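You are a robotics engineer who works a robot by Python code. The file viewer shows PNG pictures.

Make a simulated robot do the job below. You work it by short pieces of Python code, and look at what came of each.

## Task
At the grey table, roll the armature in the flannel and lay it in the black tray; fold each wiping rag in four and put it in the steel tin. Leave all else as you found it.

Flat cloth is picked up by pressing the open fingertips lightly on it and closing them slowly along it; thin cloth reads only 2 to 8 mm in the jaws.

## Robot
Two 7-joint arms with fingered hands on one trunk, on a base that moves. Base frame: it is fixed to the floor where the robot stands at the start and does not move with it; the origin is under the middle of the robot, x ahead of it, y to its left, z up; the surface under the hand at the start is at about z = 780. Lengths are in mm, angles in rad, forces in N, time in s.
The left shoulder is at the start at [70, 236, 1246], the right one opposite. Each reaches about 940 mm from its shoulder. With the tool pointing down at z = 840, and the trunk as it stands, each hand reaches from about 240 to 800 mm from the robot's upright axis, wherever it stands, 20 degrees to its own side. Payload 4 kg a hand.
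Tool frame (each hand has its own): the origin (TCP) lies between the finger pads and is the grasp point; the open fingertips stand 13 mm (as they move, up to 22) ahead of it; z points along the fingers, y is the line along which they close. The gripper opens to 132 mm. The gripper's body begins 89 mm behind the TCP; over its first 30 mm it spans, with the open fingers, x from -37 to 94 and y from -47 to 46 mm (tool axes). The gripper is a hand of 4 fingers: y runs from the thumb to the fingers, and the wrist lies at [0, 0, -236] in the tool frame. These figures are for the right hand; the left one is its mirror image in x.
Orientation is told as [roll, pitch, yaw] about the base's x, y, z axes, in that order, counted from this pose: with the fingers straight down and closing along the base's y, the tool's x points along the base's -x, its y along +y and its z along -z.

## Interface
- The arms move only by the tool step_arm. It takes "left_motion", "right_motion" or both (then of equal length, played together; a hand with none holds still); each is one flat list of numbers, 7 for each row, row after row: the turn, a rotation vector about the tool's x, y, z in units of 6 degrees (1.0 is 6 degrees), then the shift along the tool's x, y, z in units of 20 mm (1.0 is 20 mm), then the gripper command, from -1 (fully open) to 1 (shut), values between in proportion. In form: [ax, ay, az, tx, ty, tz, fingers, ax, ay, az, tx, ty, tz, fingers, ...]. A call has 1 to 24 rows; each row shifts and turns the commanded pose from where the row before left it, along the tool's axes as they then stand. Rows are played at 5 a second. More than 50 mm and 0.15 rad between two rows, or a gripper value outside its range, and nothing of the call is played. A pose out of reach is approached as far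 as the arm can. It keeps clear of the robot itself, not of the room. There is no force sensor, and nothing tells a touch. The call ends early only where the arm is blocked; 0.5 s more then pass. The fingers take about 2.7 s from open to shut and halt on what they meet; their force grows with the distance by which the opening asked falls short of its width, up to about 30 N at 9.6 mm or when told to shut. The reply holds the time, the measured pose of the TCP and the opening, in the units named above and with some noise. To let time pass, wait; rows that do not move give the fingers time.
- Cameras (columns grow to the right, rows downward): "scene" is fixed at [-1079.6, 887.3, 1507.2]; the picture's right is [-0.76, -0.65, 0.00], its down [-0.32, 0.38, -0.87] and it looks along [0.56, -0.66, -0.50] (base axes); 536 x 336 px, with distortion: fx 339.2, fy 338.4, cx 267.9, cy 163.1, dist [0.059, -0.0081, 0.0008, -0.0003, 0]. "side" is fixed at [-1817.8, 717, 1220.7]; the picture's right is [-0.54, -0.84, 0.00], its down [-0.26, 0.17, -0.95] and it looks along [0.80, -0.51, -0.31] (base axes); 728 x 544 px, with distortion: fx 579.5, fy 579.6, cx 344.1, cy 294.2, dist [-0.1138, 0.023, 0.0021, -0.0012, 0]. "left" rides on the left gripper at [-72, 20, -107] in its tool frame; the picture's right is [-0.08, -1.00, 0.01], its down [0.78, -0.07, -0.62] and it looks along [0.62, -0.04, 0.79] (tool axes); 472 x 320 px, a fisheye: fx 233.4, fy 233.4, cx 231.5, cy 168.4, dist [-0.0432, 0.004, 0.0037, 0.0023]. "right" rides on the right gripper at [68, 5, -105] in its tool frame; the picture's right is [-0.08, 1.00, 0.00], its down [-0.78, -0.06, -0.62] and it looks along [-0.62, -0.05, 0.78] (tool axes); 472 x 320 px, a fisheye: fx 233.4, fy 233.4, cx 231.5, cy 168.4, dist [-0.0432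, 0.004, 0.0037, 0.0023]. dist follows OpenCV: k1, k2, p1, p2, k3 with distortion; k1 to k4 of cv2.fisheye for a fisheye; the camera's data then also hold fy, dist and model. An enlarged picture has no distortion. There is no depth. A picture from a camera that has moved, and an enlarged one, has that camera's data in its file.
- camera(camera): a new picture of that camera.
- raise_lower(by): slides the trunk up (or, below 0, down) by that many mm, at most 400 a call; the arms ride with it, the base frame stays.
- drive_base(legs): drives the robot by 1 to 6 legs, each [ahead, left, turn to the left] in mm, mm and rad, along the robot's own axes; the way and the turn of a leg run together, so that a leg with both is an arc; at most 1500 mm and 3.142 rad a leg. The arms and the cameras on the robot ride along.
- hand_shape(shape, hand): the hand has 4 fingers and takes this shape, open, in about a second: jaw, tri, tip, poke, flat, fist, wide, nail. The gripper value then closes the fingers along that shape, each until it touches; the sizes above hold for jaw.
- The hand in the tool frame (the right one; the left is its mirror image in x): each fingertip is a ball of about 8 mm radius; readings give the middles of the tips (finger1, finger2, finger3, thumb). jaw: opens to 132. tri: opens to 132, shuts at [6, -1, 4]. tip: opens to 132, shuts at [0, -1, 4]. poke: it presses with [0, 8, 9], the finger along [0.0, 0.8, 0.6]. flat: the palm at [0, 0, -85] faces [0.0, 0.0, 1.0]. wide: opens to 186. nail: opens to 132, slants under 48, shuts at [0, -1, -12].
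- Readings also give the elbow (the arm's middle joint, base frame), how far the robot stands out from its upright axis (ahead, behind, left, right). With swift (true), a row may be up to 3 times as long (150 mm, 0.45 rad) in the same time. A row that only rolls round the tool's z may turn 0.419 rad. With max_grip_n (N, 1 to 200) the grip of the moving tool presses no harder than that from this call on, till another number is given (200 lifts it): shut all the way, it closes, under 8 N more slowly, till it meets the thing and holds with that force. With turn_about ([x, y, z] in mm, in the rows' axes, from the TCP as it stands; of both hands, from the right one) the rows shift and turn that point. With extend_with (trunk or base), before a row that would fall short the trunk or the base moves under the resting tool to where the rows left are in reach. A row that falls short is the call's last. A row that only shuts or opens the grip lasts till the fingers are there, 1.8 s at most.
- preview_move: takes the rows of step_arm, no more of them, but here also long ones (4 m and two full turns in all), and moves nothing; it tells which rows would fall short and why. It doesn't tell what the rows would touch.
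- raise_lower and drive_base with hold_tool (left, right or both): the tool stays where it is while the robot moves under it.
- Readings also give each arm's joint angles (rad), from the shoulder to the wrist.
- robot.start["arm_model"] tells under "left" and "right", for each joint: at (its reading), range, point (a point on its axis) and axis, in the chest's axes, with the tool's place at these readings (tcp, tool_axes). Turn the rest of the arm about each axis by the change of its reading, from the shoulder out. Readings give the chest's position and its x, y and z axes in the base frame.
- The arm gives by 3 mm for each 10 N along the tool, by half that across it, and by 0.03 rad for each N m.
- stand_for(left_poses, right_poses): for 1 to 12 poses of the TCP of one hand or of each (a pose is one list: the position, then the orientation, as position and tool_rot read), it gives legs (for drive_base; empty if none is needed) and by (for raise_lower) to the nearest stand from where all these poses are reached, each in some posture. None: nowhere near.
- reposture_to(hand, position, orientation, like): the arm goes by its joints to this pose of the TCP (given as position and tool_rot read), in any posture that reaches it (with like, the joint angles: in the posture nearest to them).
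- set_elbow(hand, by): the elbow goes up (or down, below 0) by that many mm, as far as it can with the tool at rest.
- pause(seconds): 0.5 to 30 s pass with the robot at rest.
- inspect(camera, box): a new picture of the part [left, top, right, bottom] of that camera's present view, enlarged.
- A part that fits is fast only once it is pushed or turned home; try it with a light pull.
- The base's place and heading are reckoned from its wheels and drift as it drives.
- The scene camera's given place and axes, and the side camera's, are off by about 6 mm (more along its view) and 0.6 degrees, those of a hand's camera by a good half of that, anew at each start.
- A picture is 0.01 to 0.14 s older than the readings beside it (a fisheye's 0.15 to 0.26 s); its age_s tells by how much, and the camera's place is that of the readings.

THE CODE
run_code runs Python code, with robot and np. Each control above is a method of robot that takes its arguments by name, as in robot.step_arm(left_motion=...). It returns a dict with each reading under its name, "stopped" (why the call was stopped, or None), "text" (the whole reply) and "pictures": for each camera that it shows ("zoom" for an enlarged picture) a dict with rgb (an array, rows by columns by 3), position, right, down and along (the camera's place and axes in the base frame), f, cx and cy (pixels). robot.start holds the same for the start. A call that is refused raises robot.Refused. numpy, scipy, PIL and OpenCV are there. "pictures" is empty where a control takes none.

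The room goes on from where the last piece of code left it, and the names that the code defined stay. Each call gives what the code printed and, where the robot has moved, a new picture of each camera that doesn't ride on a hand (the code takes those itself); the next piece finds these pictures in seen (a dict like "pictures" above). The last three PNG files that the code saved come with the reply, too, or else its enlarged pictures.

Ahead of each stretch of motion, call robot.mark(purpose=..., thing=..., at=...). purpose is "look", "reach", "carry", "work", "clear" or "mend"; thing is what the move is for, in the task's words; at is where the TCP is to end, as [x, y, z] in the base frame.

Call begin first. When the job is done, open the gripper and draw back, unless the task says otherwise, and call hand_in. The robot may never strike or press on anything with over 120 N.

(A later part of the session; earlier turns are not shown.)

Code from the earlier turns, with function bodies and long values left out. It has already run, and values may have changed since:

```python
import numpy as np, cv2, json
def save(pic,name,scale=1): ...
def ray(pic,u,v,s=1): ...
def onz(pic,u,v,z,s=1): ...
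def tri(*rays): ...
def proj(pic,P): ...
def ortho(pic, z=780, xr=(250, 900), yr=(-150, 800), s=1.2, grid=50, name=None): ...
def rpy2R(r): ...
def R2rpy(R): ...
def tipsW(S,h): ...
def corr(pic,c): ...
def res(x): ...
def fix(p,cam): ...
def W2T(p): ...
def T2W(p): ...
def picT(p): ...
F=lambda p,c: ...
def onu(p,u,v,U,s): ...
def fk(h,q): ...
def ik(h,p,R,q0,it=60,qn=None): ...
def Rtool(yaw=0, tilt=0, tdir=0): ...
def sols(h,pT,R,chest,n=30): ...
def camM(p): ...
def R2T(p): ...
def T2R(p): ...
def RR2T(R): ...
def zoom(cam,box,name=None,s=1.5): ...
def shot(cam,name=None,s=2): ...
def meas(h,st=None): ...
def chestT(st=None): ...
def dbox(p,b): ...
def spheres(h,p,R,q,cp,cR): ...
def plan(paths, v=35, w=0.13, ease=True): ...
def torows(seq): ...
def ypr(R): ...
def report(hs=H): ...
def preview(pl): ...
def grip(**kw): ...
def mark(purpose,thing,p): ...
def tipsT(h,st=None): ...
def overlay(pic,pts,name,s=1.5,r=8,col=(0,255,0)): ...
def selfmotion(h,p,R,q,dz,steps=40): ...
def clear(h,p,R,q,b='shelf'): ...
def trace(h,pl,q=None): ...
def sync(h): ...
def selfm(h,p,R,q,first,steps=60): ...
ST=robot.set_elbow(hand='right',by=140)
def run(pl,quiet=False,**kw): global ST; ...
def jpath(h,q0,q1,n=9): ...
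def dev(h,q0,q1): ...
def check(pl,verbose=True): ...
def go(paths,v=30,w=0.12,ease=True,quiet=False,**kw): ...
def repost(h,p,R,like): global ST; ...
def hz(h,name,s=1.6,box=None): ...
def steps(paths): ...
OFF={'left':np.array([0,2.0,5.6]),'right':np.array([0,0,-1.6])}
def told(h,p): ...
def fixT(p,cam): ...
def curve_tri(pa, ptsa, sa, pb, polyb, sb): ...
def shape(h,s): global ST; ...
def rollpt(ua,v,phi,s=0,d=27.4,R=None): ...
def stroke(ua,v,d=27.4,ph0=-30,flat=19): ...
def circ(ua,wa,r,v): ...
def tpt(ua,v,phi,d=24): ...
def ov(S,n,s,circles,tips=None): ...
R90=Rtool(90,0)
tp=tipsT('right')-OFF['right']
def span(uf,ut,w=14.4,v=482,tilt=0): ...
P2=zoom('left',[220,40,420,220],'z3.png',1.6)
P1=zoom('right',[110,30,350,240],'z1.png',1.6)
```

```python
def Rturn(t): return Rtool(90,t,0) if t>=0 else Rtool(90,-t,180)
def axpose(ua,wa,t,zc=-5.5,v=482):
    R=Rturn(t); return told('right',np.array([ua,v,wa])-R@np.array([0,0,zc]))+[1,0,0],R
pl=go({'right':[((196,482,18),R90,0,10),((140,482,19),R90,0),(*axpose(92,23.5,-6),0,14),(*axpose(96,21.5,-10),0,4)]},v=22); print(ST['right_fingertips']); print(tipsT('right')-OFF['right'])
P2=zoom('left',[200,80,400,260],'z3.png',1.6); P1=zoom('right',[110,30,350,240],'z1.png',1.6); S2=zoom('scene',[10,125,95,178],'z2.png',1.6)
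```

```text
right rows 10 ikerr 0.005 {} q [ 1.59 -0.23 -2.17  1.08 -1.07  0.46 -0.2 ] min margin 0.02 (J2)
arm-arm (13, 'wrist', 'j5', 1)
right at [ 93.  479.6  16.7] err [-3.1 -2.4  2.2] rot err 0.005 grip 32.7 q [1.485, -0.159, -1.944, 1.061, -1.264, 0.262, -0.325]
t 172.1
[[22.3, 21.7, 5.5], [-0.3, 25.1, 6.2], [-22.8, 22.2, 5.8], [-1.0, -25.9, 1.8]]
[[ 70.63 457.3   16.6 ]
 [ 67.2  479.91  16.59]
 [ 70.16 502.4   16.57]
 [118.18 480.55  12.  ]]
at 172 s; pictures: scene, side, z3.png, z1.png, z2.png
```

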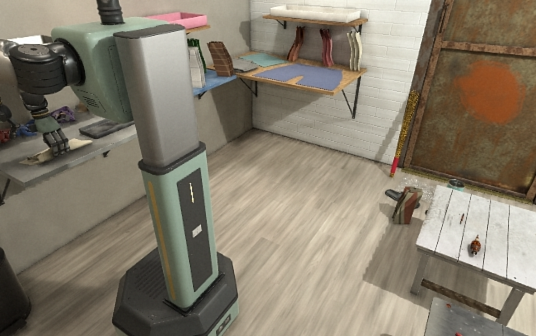

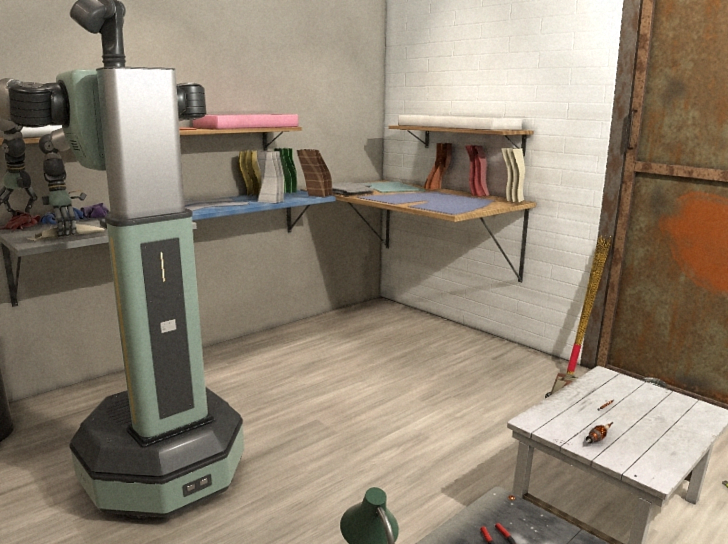

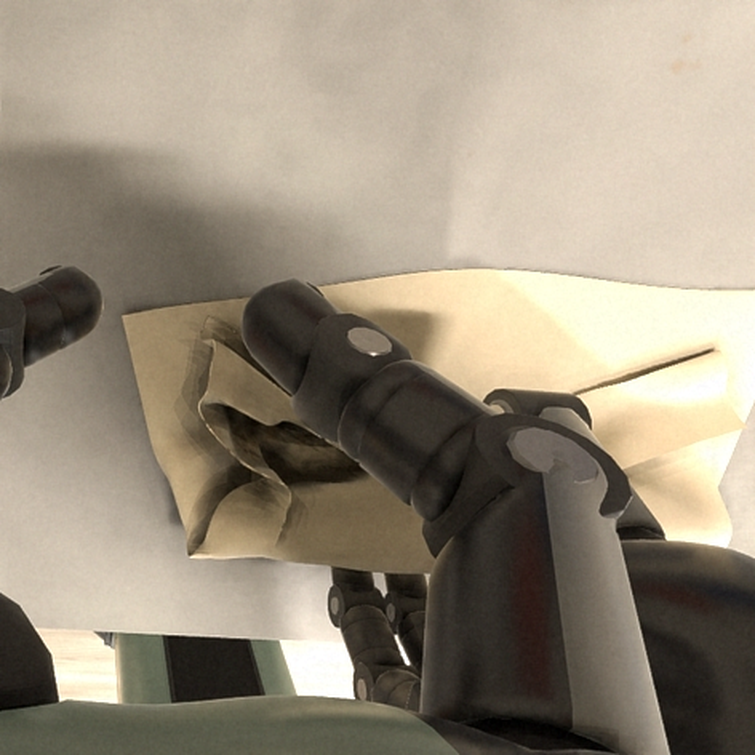

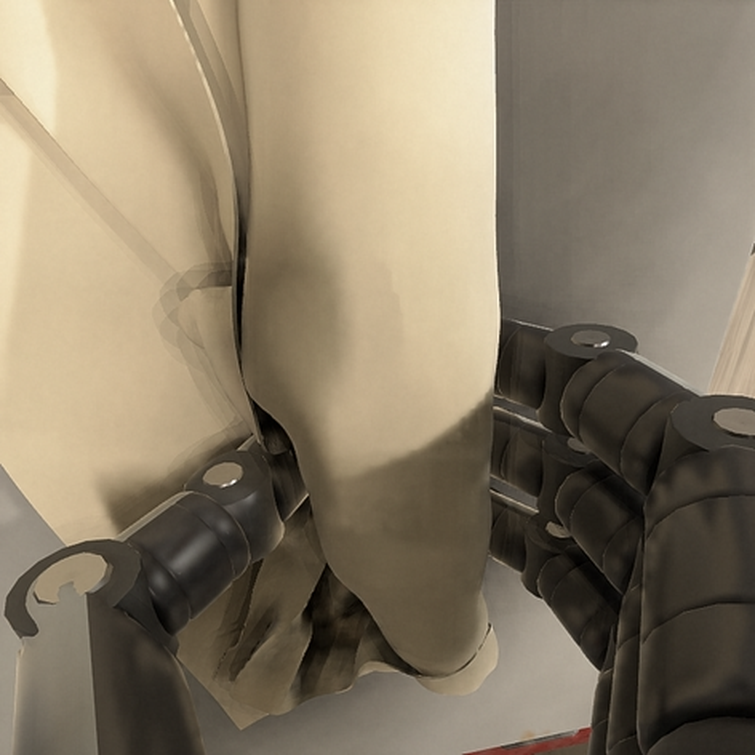

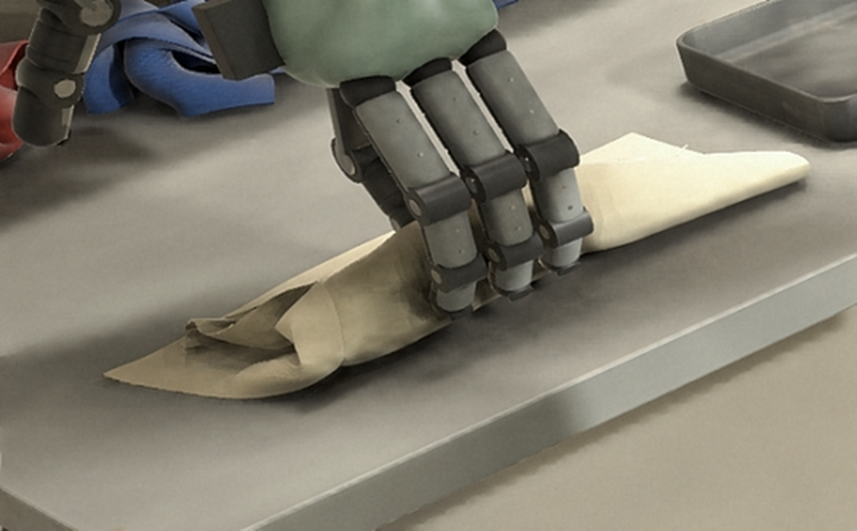

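```python
ua=93
def vpose(ua,t,stand=0,v=482): return axpose(ua,21,t,zc=15+stand,v=v)
mark('work','armature in the flannel',vpose(ua,44)[0])
grip(right=48)
RLv=Rtool(60,10,-60)
go({'right':[(*vpose(ua,0,0),50),(*vpose(ua,20,8),44),(*vpose(ua,44,8),32),(*vpose(ua,44,0),32,4)],
    'left':[((185,612,112),Rtool(10,12,0),40),((165,630,120),Rtool(30,10,-20),60),((140,640,125),Rtool(55,10,-55),84),((136,641,125),RLv,90)]},v=16)
print(ST['right_fingertips']); print(tipsT('right')-OFF['right'])
P2=zoom('left',[150,70,380,260],'z3.png',1.8); P1=zoom('right',[110,30,350,240],'z1.png',1.6)
```

```text
right at [ 93.  479.7  17.7] err [-3.  -2.3  3.2] rot err 0.004 grip 48.3 q [1.487, -0.162, -1.944, 1.056, -1.265, 0.265, -0.328]
t 173.8
left rows 12 ikerr 0.001 {} q [ 1.81  0.86 -2.01  1.82 -1.11  0.11 -1.14] min margin 0.36 (J5)
right rows 12 ikerr 0.000 {} q [ 1.51 -0.29 -2.17  1.67 -1.38 -0.81  0.56] min margin 0.06 (J5)
arm-arm (18, 'wrist', 'j5', 0)
right at [ 82.1 480.6  30.9] err [-1.4 -1.4  0.7] rot err 0.006 grip 32.4 q [1.543, -0.316, -2.194, 1.696, -1.37, -0.777, 0.606]
left at [136.  641.3 125.3] err [-0.   0.3  0.3] rot err 0.006 grip 88.8 q [1.817, 0.864, -2.009, 1.838, -1.11, 0.099, -1.131]
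t 177.3
[[23.6, 23.8, 5.3], [0.4, 23.8, 5.7], [-22.7, 22.6, 4.9], [-0.5, -24.2, 2.1]]
[[ 68.56 457.02  12.27]
 [ 68.87 480.22  11.93]
 [ 69.22 503.32  13.29]
 [101.08 481.14  47.71]]
at 178 s; pictures: scene, side, z3.png, z1.png
```

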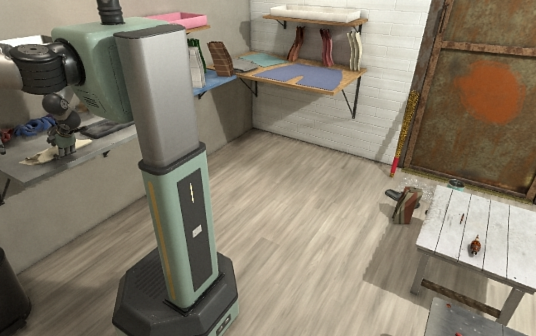

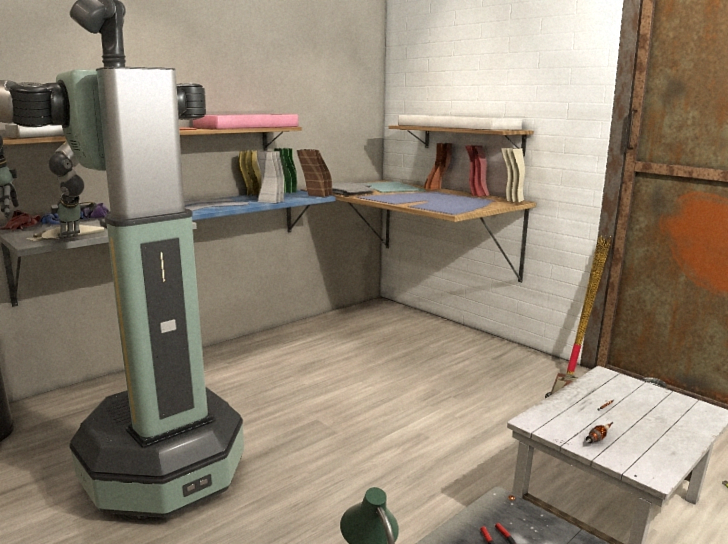

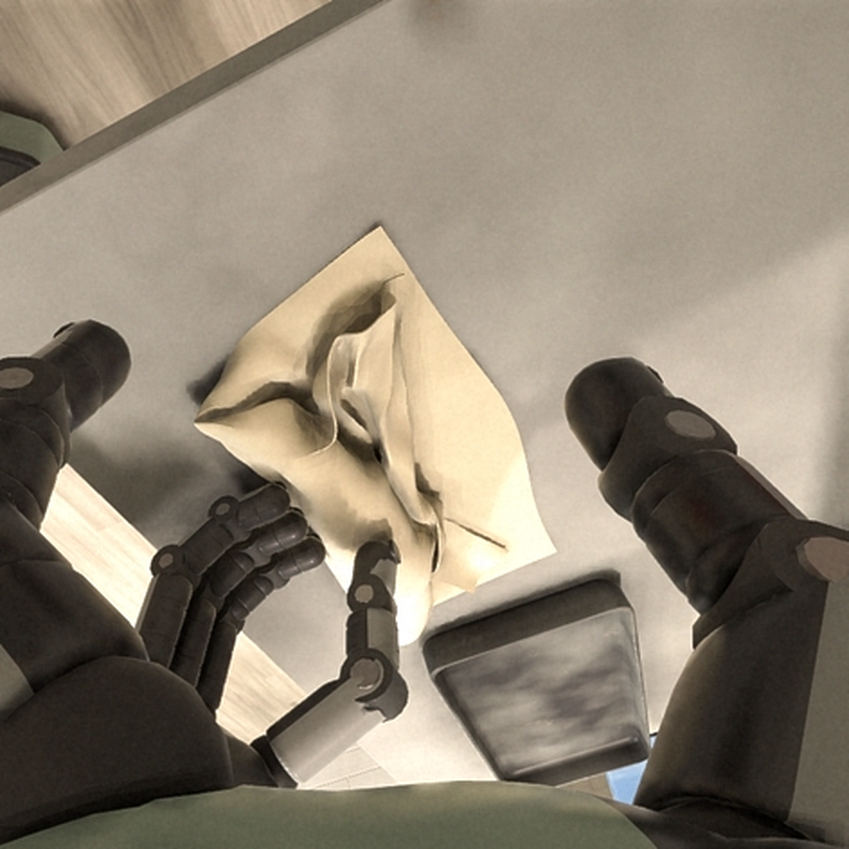

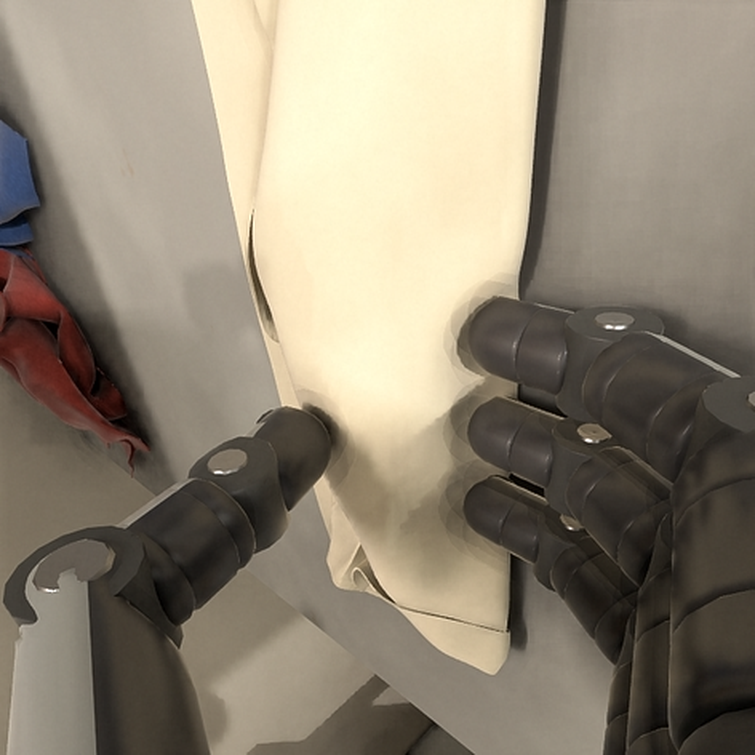

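```python
def turn(ua,t0,t1,stand,adv=0.35,g=32,n=10):
    return [(*vpose(ua+(t0-t)*adv,t,stand),g) for t in np.linspace(t0,t1,n+1)]
ua=95
pl=steps({'right':turn(ua,44,-24,-2.5)}); 
if check(pl): run(pl)
print(ST['right_fingertips']); print(tipsT('right')-OFF['right'])
P2=zoom('left',[190,110,330,240],'z3.png',1.8); P1=zoom('right',[110,30,350,240],'z1.png',1.6); S2=zoom('scene',[10,125,95,178],'z2.png',1.6)
```

```text
right rows 11 ikerr 0.059 {} q [ 1.57 -0.38 -2.48  0.7  -0.99  1.03 -0.32] min margin 0.02 (J2)
[[23.6, 23.8, 5.3], [0.4, 23.8, 5.7], [-22.7, 22.6, 4.9], [-0.5, -24.2, 2.1]]
[[ 68.56 457.02  12.27]
 [ 68.87 480.22  11.93]
 [ 69.22 503.32  13.29]
 [101.08 481.14  47.71]]
at 178 s; pictures: z3.png, z1.png, z2.png
```

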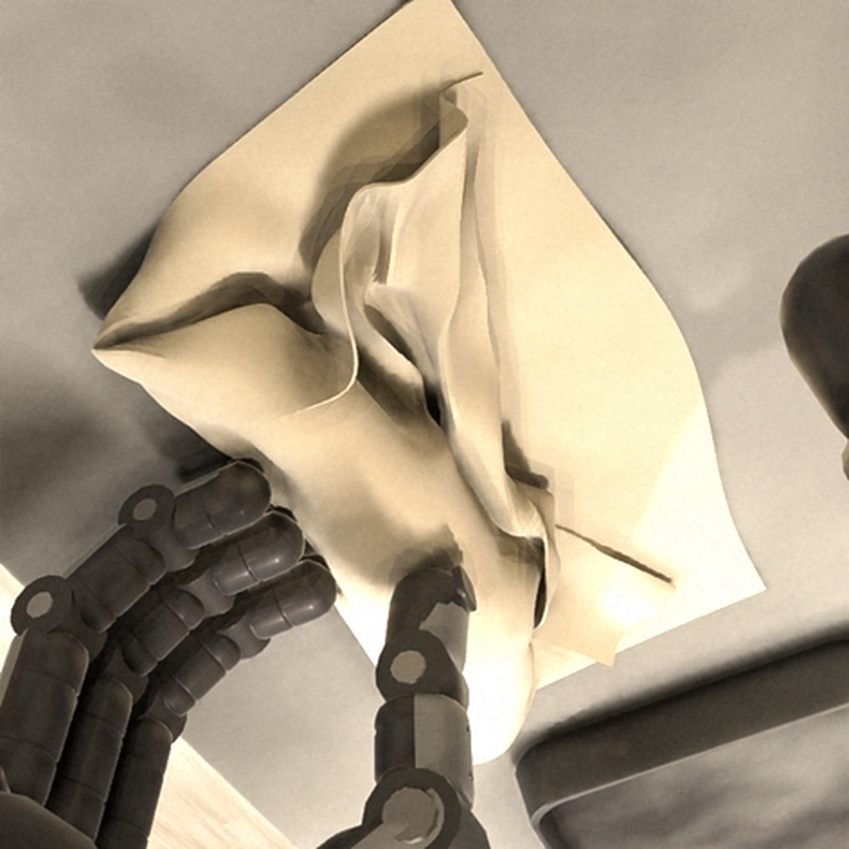

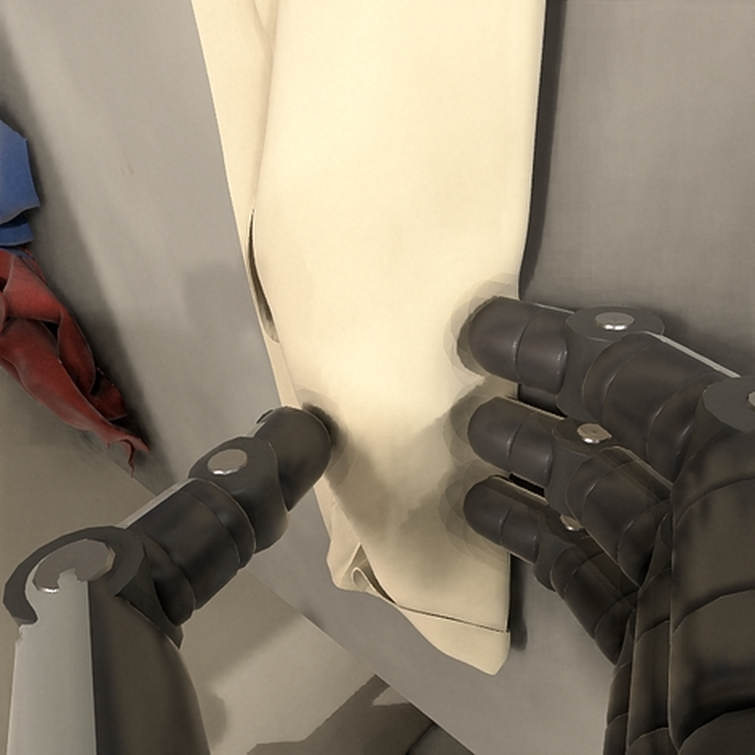

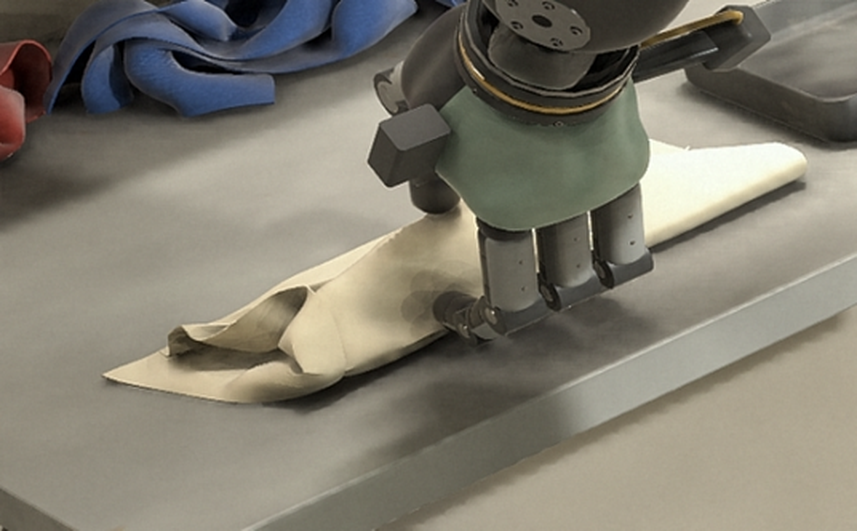

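```python
for t1 in (-20,-16,-12):
    pl=steps({'right':turn(ua,44,t1,-2.5,adv=0.3)})
    if check(pl): break
print(t1); run(pl)
print(ST['right_fingertips']); print(tipsT('right')-OFF['right'])
P2=zoom('left',[190,110,330,240],'z3.png',1.8); P1=zoom('right',[110,30,350,240],'z1.png',1.6); S2=zoom('scene',[10,125,95,178],'z2.png',1.6)
```

```text
right rows 11 ikerr 0.015 {} q [ 1.63 -0.38 -2.53  0.82 -0.83  0.99 -0.16] min margin 0.02 (J2)
right rows 11 ikerr 0.001 {} q [ 1.5  -0.37 -2.19  0.64 -1.29  0.66 -0.53] min margin 0.04 (J2)
-16
right at [116.8 480.   32.1] err [-0.6 -2.   0.7] rot err 0.003 grip 32.7 q [1.534, -0.318, -2.171, 0.756, -1.244, 0.644, -0.463]
t 181.1
[[23.6, 23.8, 5.3], [0.4, 23.8, 5.7], [-22.7, 22.6, 4.9], [0.2, -26.2, 4.5]]
[[ 92.51 456.39  35.16]
 [ 92.37 479.59  34.82]
 [ 93.7  502.69  35.3 ]
 [140.74 479.89  22.11]]
at 182 s; pictures: scene, side, z3.png, z1.png, z2.png
```

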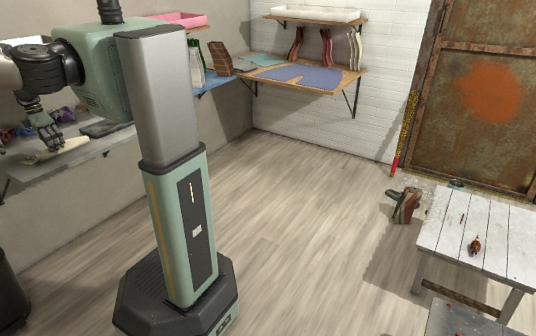

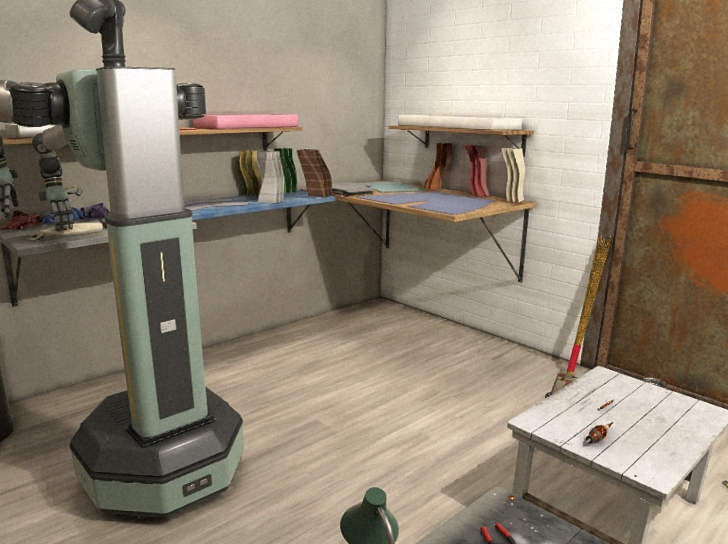

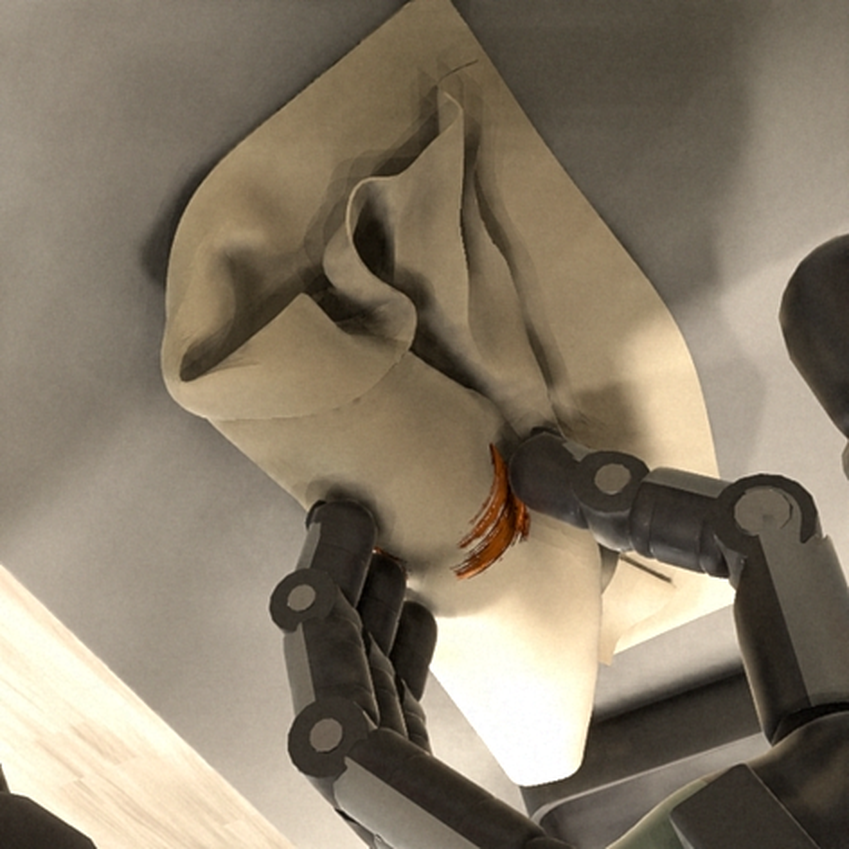

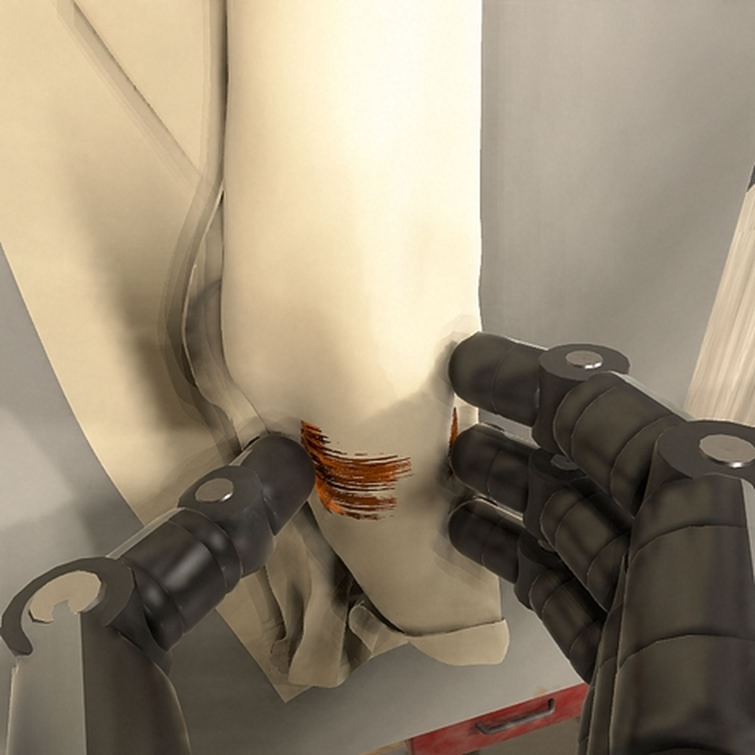

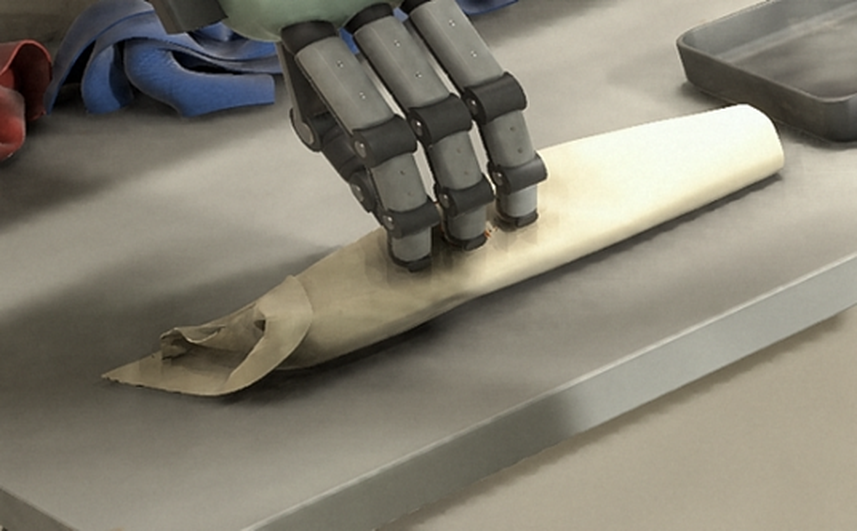

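```python
def cycle(ua,t_now,t1,adv=0.34):
    a=plan({'right':[(*vpose(ua,t_now,7),38,8),(*vpose(ua,14,12),38),(*vpose(ua,38,10),34),(*vpose(ua,44,3),32,6)]},v=16)
    seq=a['right']+[(np.array(p),R,g) for p,R,g in turn(ua,44,t1,-2.5,adv=adv,n=9)]
    return {'right':seq}
ua=115
for t1 in (-14,-11,-8,-5):
    pl=cycle(ua,-16,t1)
    if check(pl): break
print(t1); mark('work','armature in the flannel',pl['right'][-1][0]); run(pl); tn=t1
print(ST['right_fingertips']); print(tipsT('right')-OFF['right'])
P2=zoom('left',[190,110,330,240],'z3.png',1.8); P1=zoom('right',[110,30,350,240],'z1.png',1.6); S2=zoom('scene',[10,125,95,178],'z2.png',1.6)
```

```text
right rows 23 ikerr 0.003 {} q [ 1.62 -0.38 -2.46  0.8  -0.91  0.86 -0.22] min margin 0.02 (J2)
-14
right at [137.2 480.4  32.4] err [-1.6 -1.6  0.9] rot err 0.005 grip 31.8 q [1.539, -0.356, -2.246, 0.677, -1.21, 0.702, -0.473]
t 186.8
[[23.6, 23.8, 5.3], [0.4, 23.8, 6.6], [-23.3, 23.2, 5.6], [0.2, -26.2, 4.5]]
[[112.77 456.83  34.56]
 [112.49 480.04  33.39]
 [113.35 503.74  34.31]
 [161.49 480.21  23.25]]
at 187 s; pictures: scene, side, z3.png, z1.png, z2.png
```

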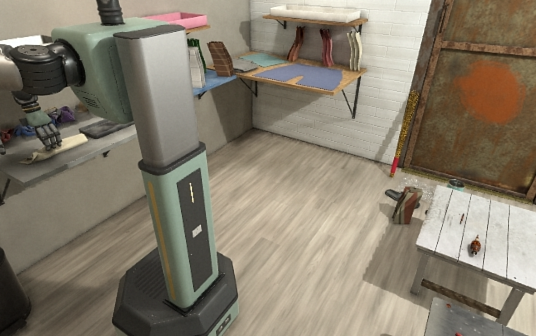

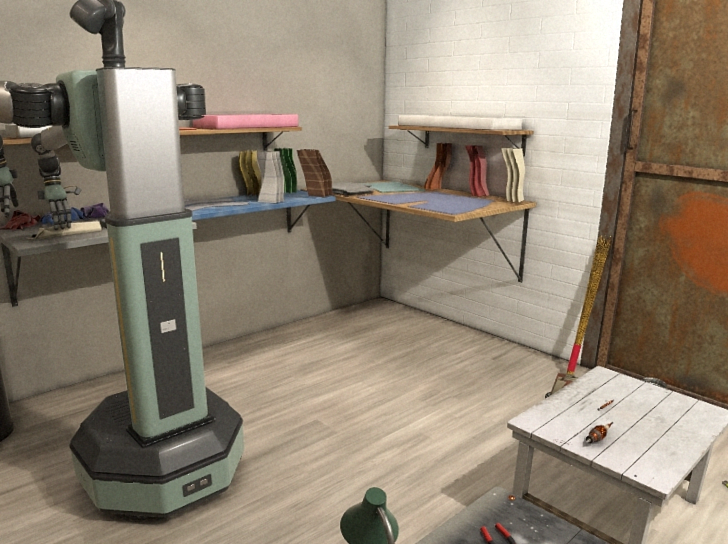

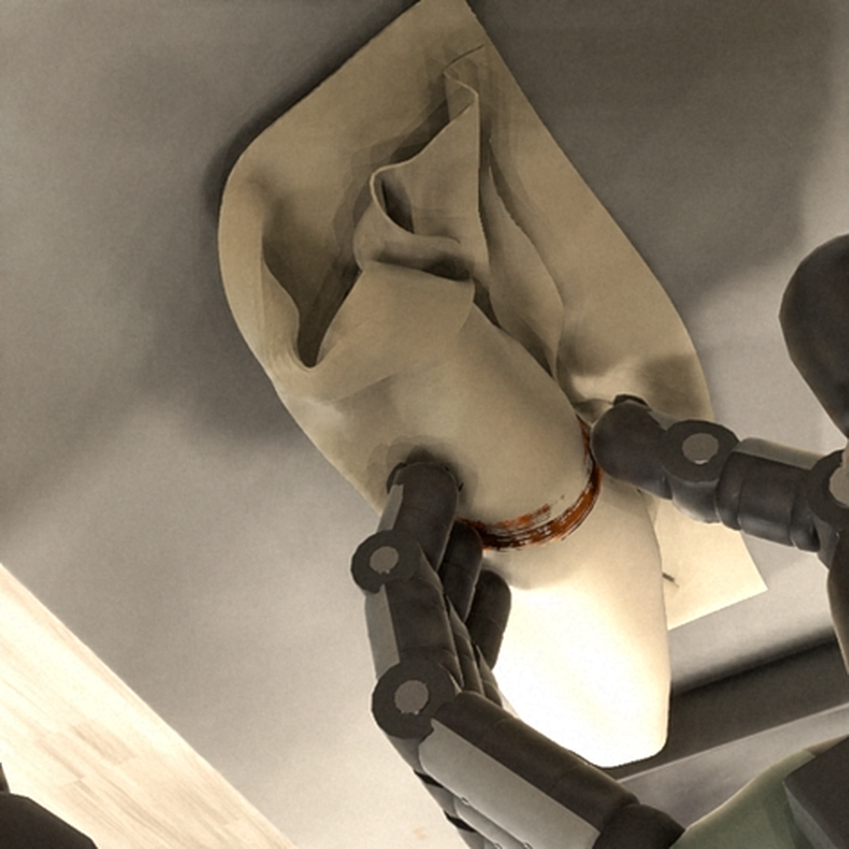

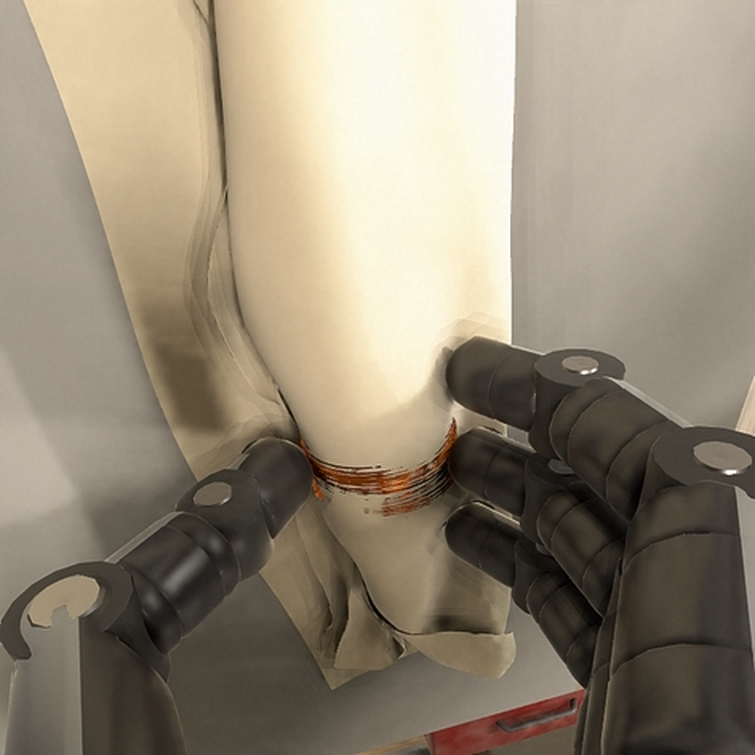

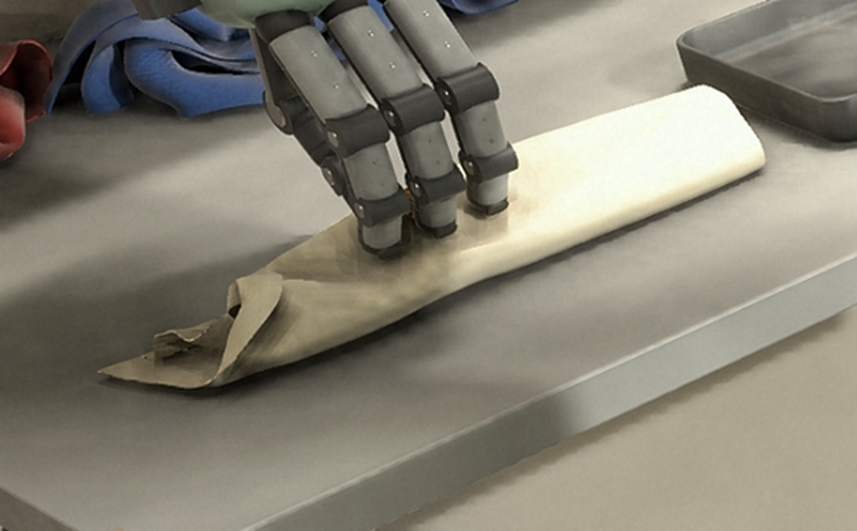

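```python
print(onz(P2,668,310,1.5,1.8),onz(P2,764,588,1.5,1.8))
ua=136
for t1 in (-14,-11,-8,-5,-2):
    pl=cycle(ua,tn,t1)
    if check(pl,verbose=False): break
check(pl); print(t1); mark('work','armature in the flannel',pl['right'][-1][0]); run(pl); tn=t1
print(tipsT('right')-OFF['right'])
P2=zoom('left',[190,100,340,240],'z3.png',1.8); P1=zoom('right',[110,0,350,240],'z1.png',1.6); S2=zoom('scene',[10,125,95,178],'z2.png',1.6)
```

```text
[179.74 496.38   1.5 ] [182.34 367.79   1.5 ]
right rows 22 ikerr 0.007 {'shelf': (46, 'wrist', 2)} q [ 1.62 -0.38 -2.47  0.77 -0.9   0.83 -0.22] min margin 0.02 (J2)
-11
right at [157.5 481.3  32.7] err [-0.6 -0.7  1. ] rot err 0.005 grip 31.8 q [1.506, -0.398, -2.262, 0.555, -1.234, 0.686, -0.543]
t 192.1
[[134.35 458.52  33.87]
 [132.14 481.62  33.83]
 [135.36 504.32  33.43]
 [180.92 481.15  26.39]]
at 193 s; pictures: scene, side, z3.png, z1.png, z2.png
```

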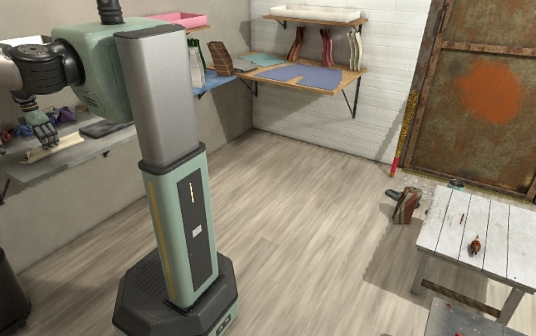

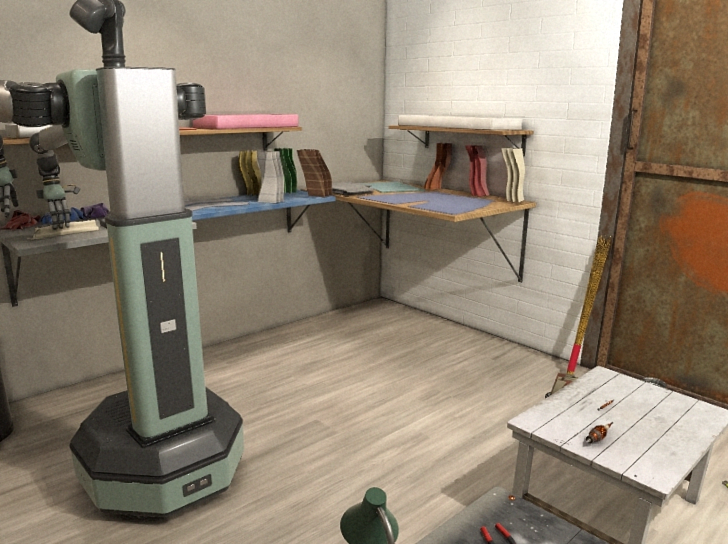

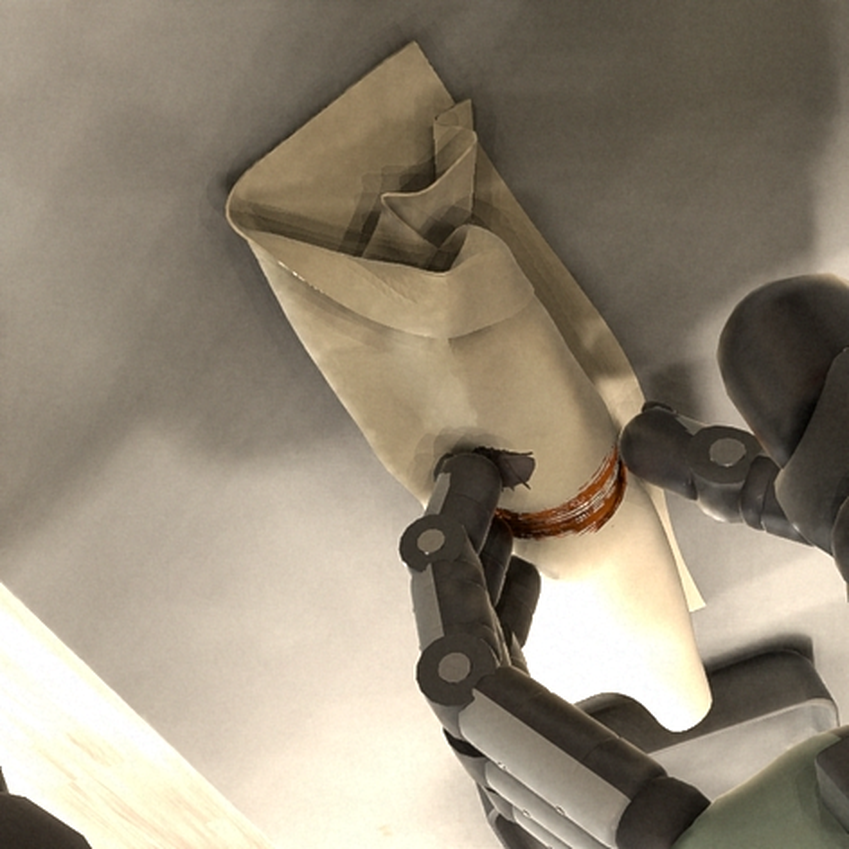

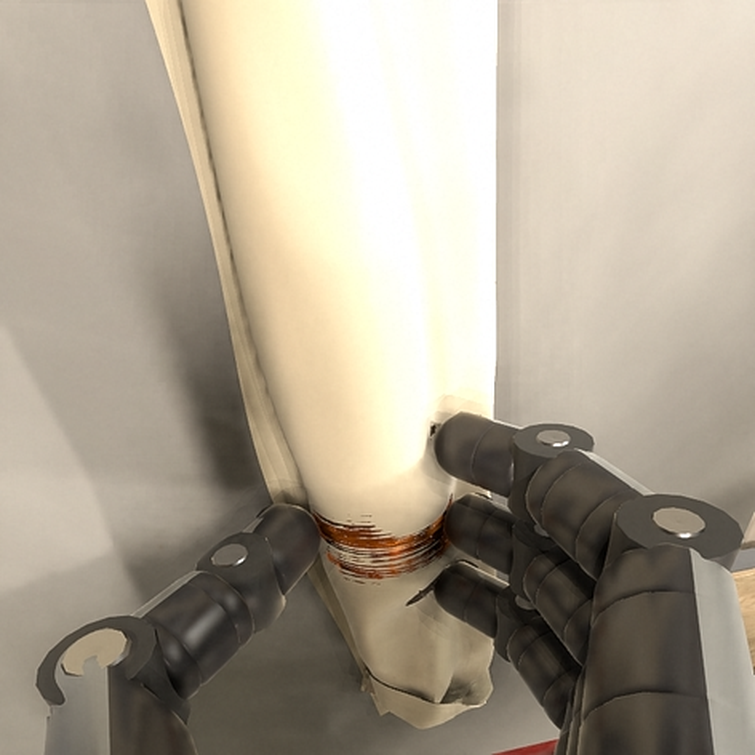

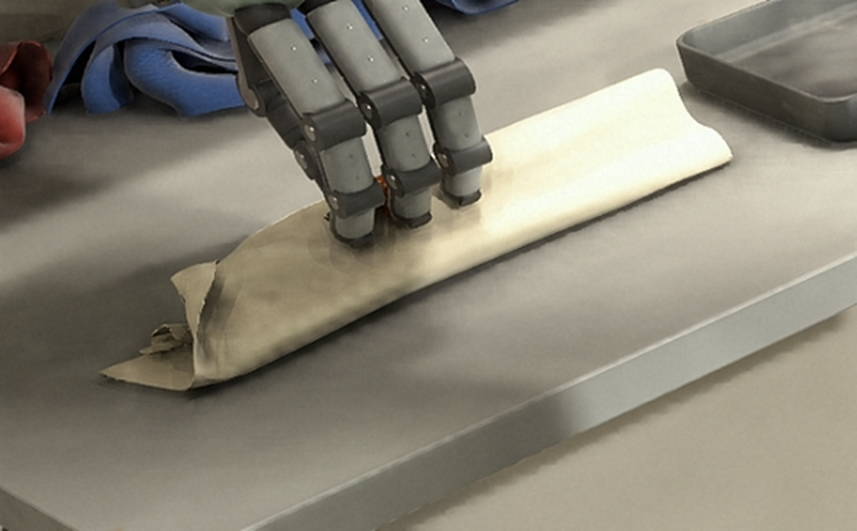

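```python
import inspect
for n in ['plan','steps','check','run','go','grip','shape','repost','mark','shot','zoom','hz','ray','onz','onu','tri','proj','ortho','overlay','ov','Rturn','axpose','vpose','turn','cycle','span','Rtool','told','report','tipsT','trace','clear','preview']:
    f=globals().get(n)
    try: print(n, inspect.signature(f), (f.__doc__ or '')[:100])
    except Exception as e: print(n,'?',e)
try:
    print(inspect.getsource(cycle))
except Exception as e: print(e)
report(['left','right'])
a=shot('right','r.png',2); b=shot('left','l.png',2)
z=zoom('scene',[5,120,95,180],'z.png',1)
```

```text
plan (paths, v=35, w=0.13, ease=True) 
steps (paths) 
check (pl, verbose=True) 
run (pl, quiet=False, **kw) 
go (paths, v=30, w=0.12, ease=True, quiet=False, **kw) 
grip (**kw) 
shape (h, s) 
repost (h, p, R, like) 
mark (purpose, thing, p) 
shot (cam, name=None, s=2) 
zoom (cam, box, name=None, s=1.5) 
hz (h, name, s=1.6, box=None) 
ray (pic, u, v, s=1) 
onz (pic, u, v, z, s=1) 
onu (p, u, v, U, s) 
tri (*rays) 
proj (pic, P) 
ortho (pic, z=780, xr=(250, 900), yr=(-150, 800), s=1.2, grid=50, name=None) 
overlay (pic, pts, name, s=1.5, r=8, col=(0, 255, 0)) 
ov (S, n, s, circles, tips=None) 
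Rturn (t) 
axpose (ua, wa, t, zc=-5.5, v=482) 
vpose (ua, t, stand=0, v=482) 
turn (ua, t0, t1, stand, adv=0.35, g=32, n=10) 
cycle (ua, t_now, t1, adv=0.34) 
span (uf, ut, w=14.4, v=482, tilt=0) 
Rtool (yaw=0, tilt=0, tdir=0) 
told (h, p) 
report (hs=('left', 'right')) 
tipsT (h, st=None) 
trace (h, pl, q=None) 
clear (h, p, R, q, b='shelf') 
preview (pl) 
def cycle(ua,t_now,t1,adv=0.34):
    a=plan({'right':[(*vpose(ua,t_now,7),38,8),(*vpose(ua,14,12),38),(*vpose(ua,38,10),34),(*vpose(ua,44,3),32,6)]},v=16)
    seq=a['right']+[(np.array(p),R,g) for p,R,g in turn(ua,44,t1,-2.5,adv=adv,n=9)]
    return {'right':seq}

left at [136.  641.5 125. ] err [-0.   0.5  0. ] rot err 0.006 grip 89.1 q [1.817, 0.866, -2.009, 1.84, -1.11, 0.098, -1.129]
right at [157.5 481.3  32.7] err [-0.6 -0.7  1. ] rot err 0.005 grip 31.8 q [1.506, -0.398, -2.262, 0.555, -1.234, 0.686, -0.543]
at 193 s; pictures: r.png, l.png, z.png
```

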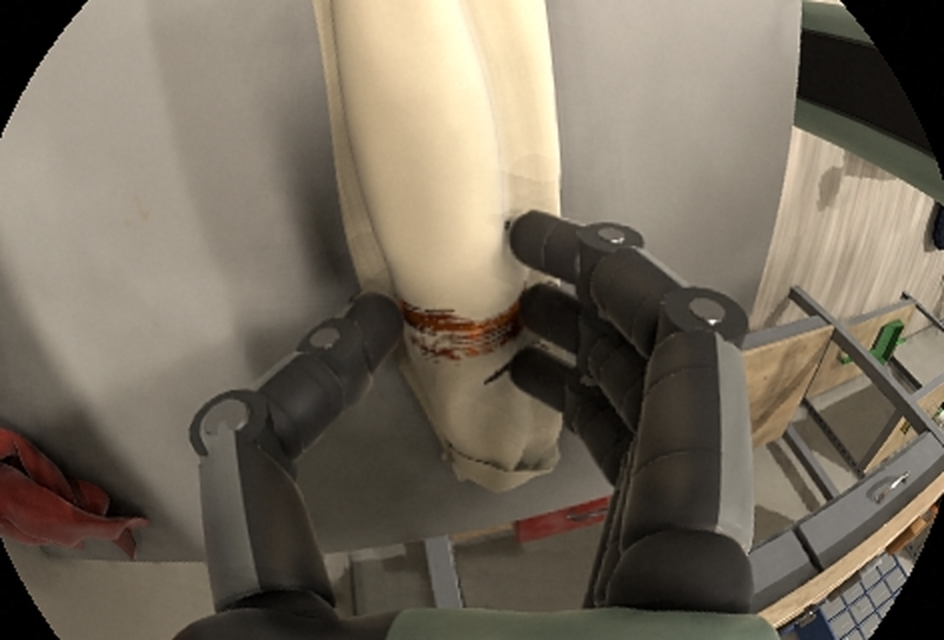

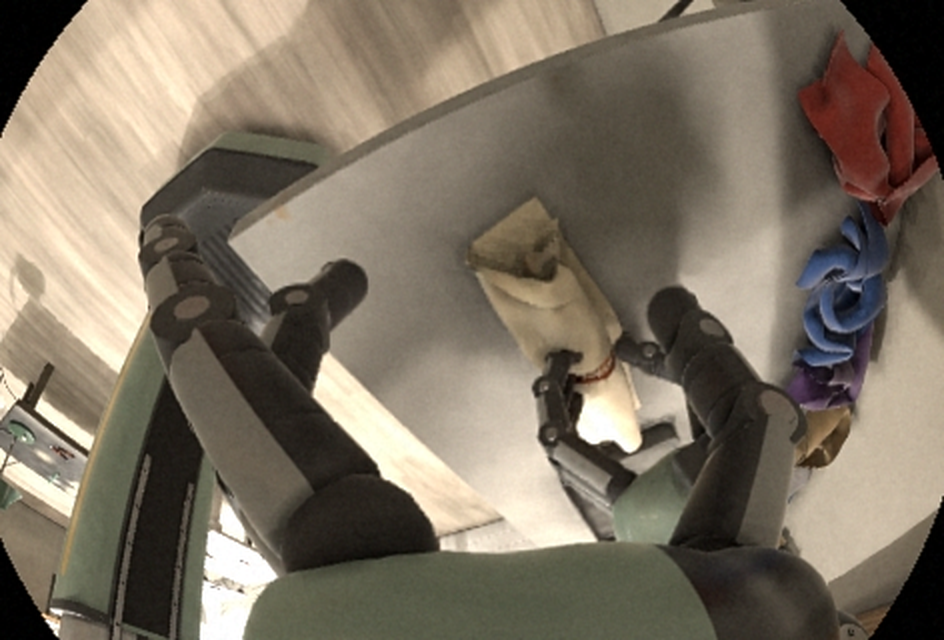

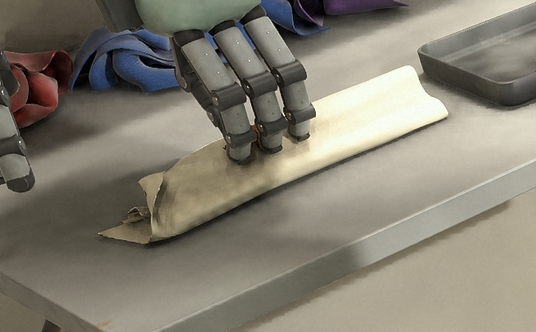

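```python
print(ua,tn)
for t1 in (-5,0,3):
    pl=cycle(156,tn,t1); print(t1,check(pl))
pl=cycle(156,tn,0); preview(pl)
```

```text
136 -11
right rows 22 ikerr 0.007 {'shelf': (39, 'wrist', 2)} q [ 1.62 -0.36 -2.4   0.8  -0.94  0.67 -0.25] min margin 0.02 (J2)
-5 True
right rows 22 ikerr 0.007 {'shelf': (39, 'wrist', 2)} q [ 1.66 -0.29 -2.33  0.98 -0.92  0.48 -0.17] min margin 0.02 (J2)
0 True
right rows 22 ikerr 0.007 {'shelf': (39, 'wrist', 2)} q [ 1.68 -0.27 -2.31  1.06 -0.91  0.39 -0.12] min margin 0.02 (J2)
3 True
every row is in reach
at 193 s; pictures: scene, side
```

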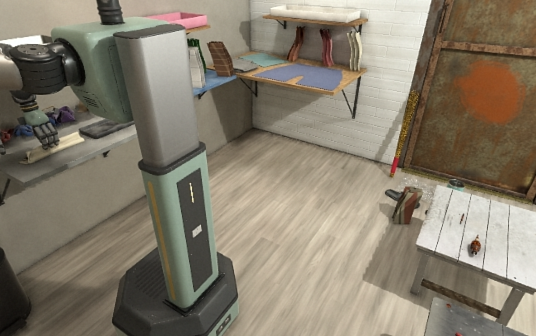

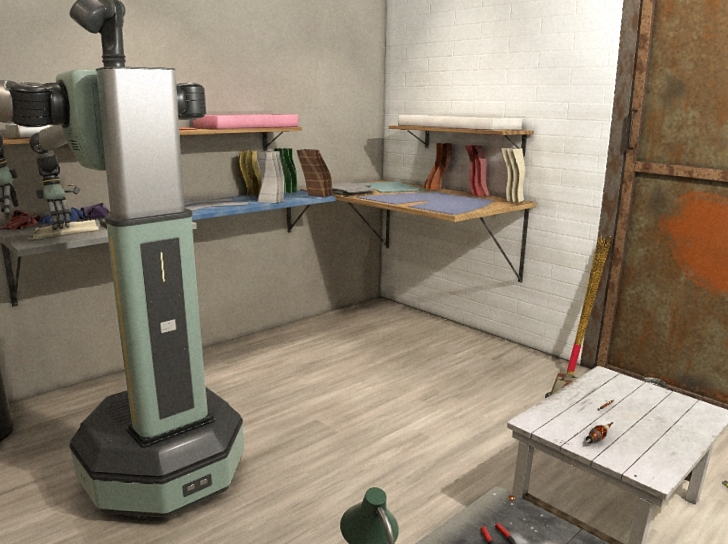

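```python
pl=cycle(156,tn,-4); assert check(pl)
mark('work','armature in the flannel',pl['right'][-1][0])
run(pl)
tn=-4
a=shot('right','r.png',2); b=shot('left','l.png',2)
z=zoom('scene',[5,120,95,180],'z.png',1.5)
print(tipsT('right'))
```

```text
right rows 22 ikerr 0.007 {'shelf': (39, 'wrist', 2)} q [ 1.63 -0.34 -2.38  0.84 -0.94  0.63 -0.23] min margin 0.02 (J2)
right at [172.5 480.7  32.6] err [-1.7 -1.3  0.7] rot err 0.008 grip 32.1 q [1.513, -0.286, -2.051, 0.723, -1.241, 0.37, -0.501]
t 197.4
[[147.67 457.66  29.71]
 [147.35 481.16  29.13]
 [148.09 503.46  29.26]
 [197.89 480.1   26.43]]
at 198 s; pictures: scene, side, r.png, l.png, z.png
```

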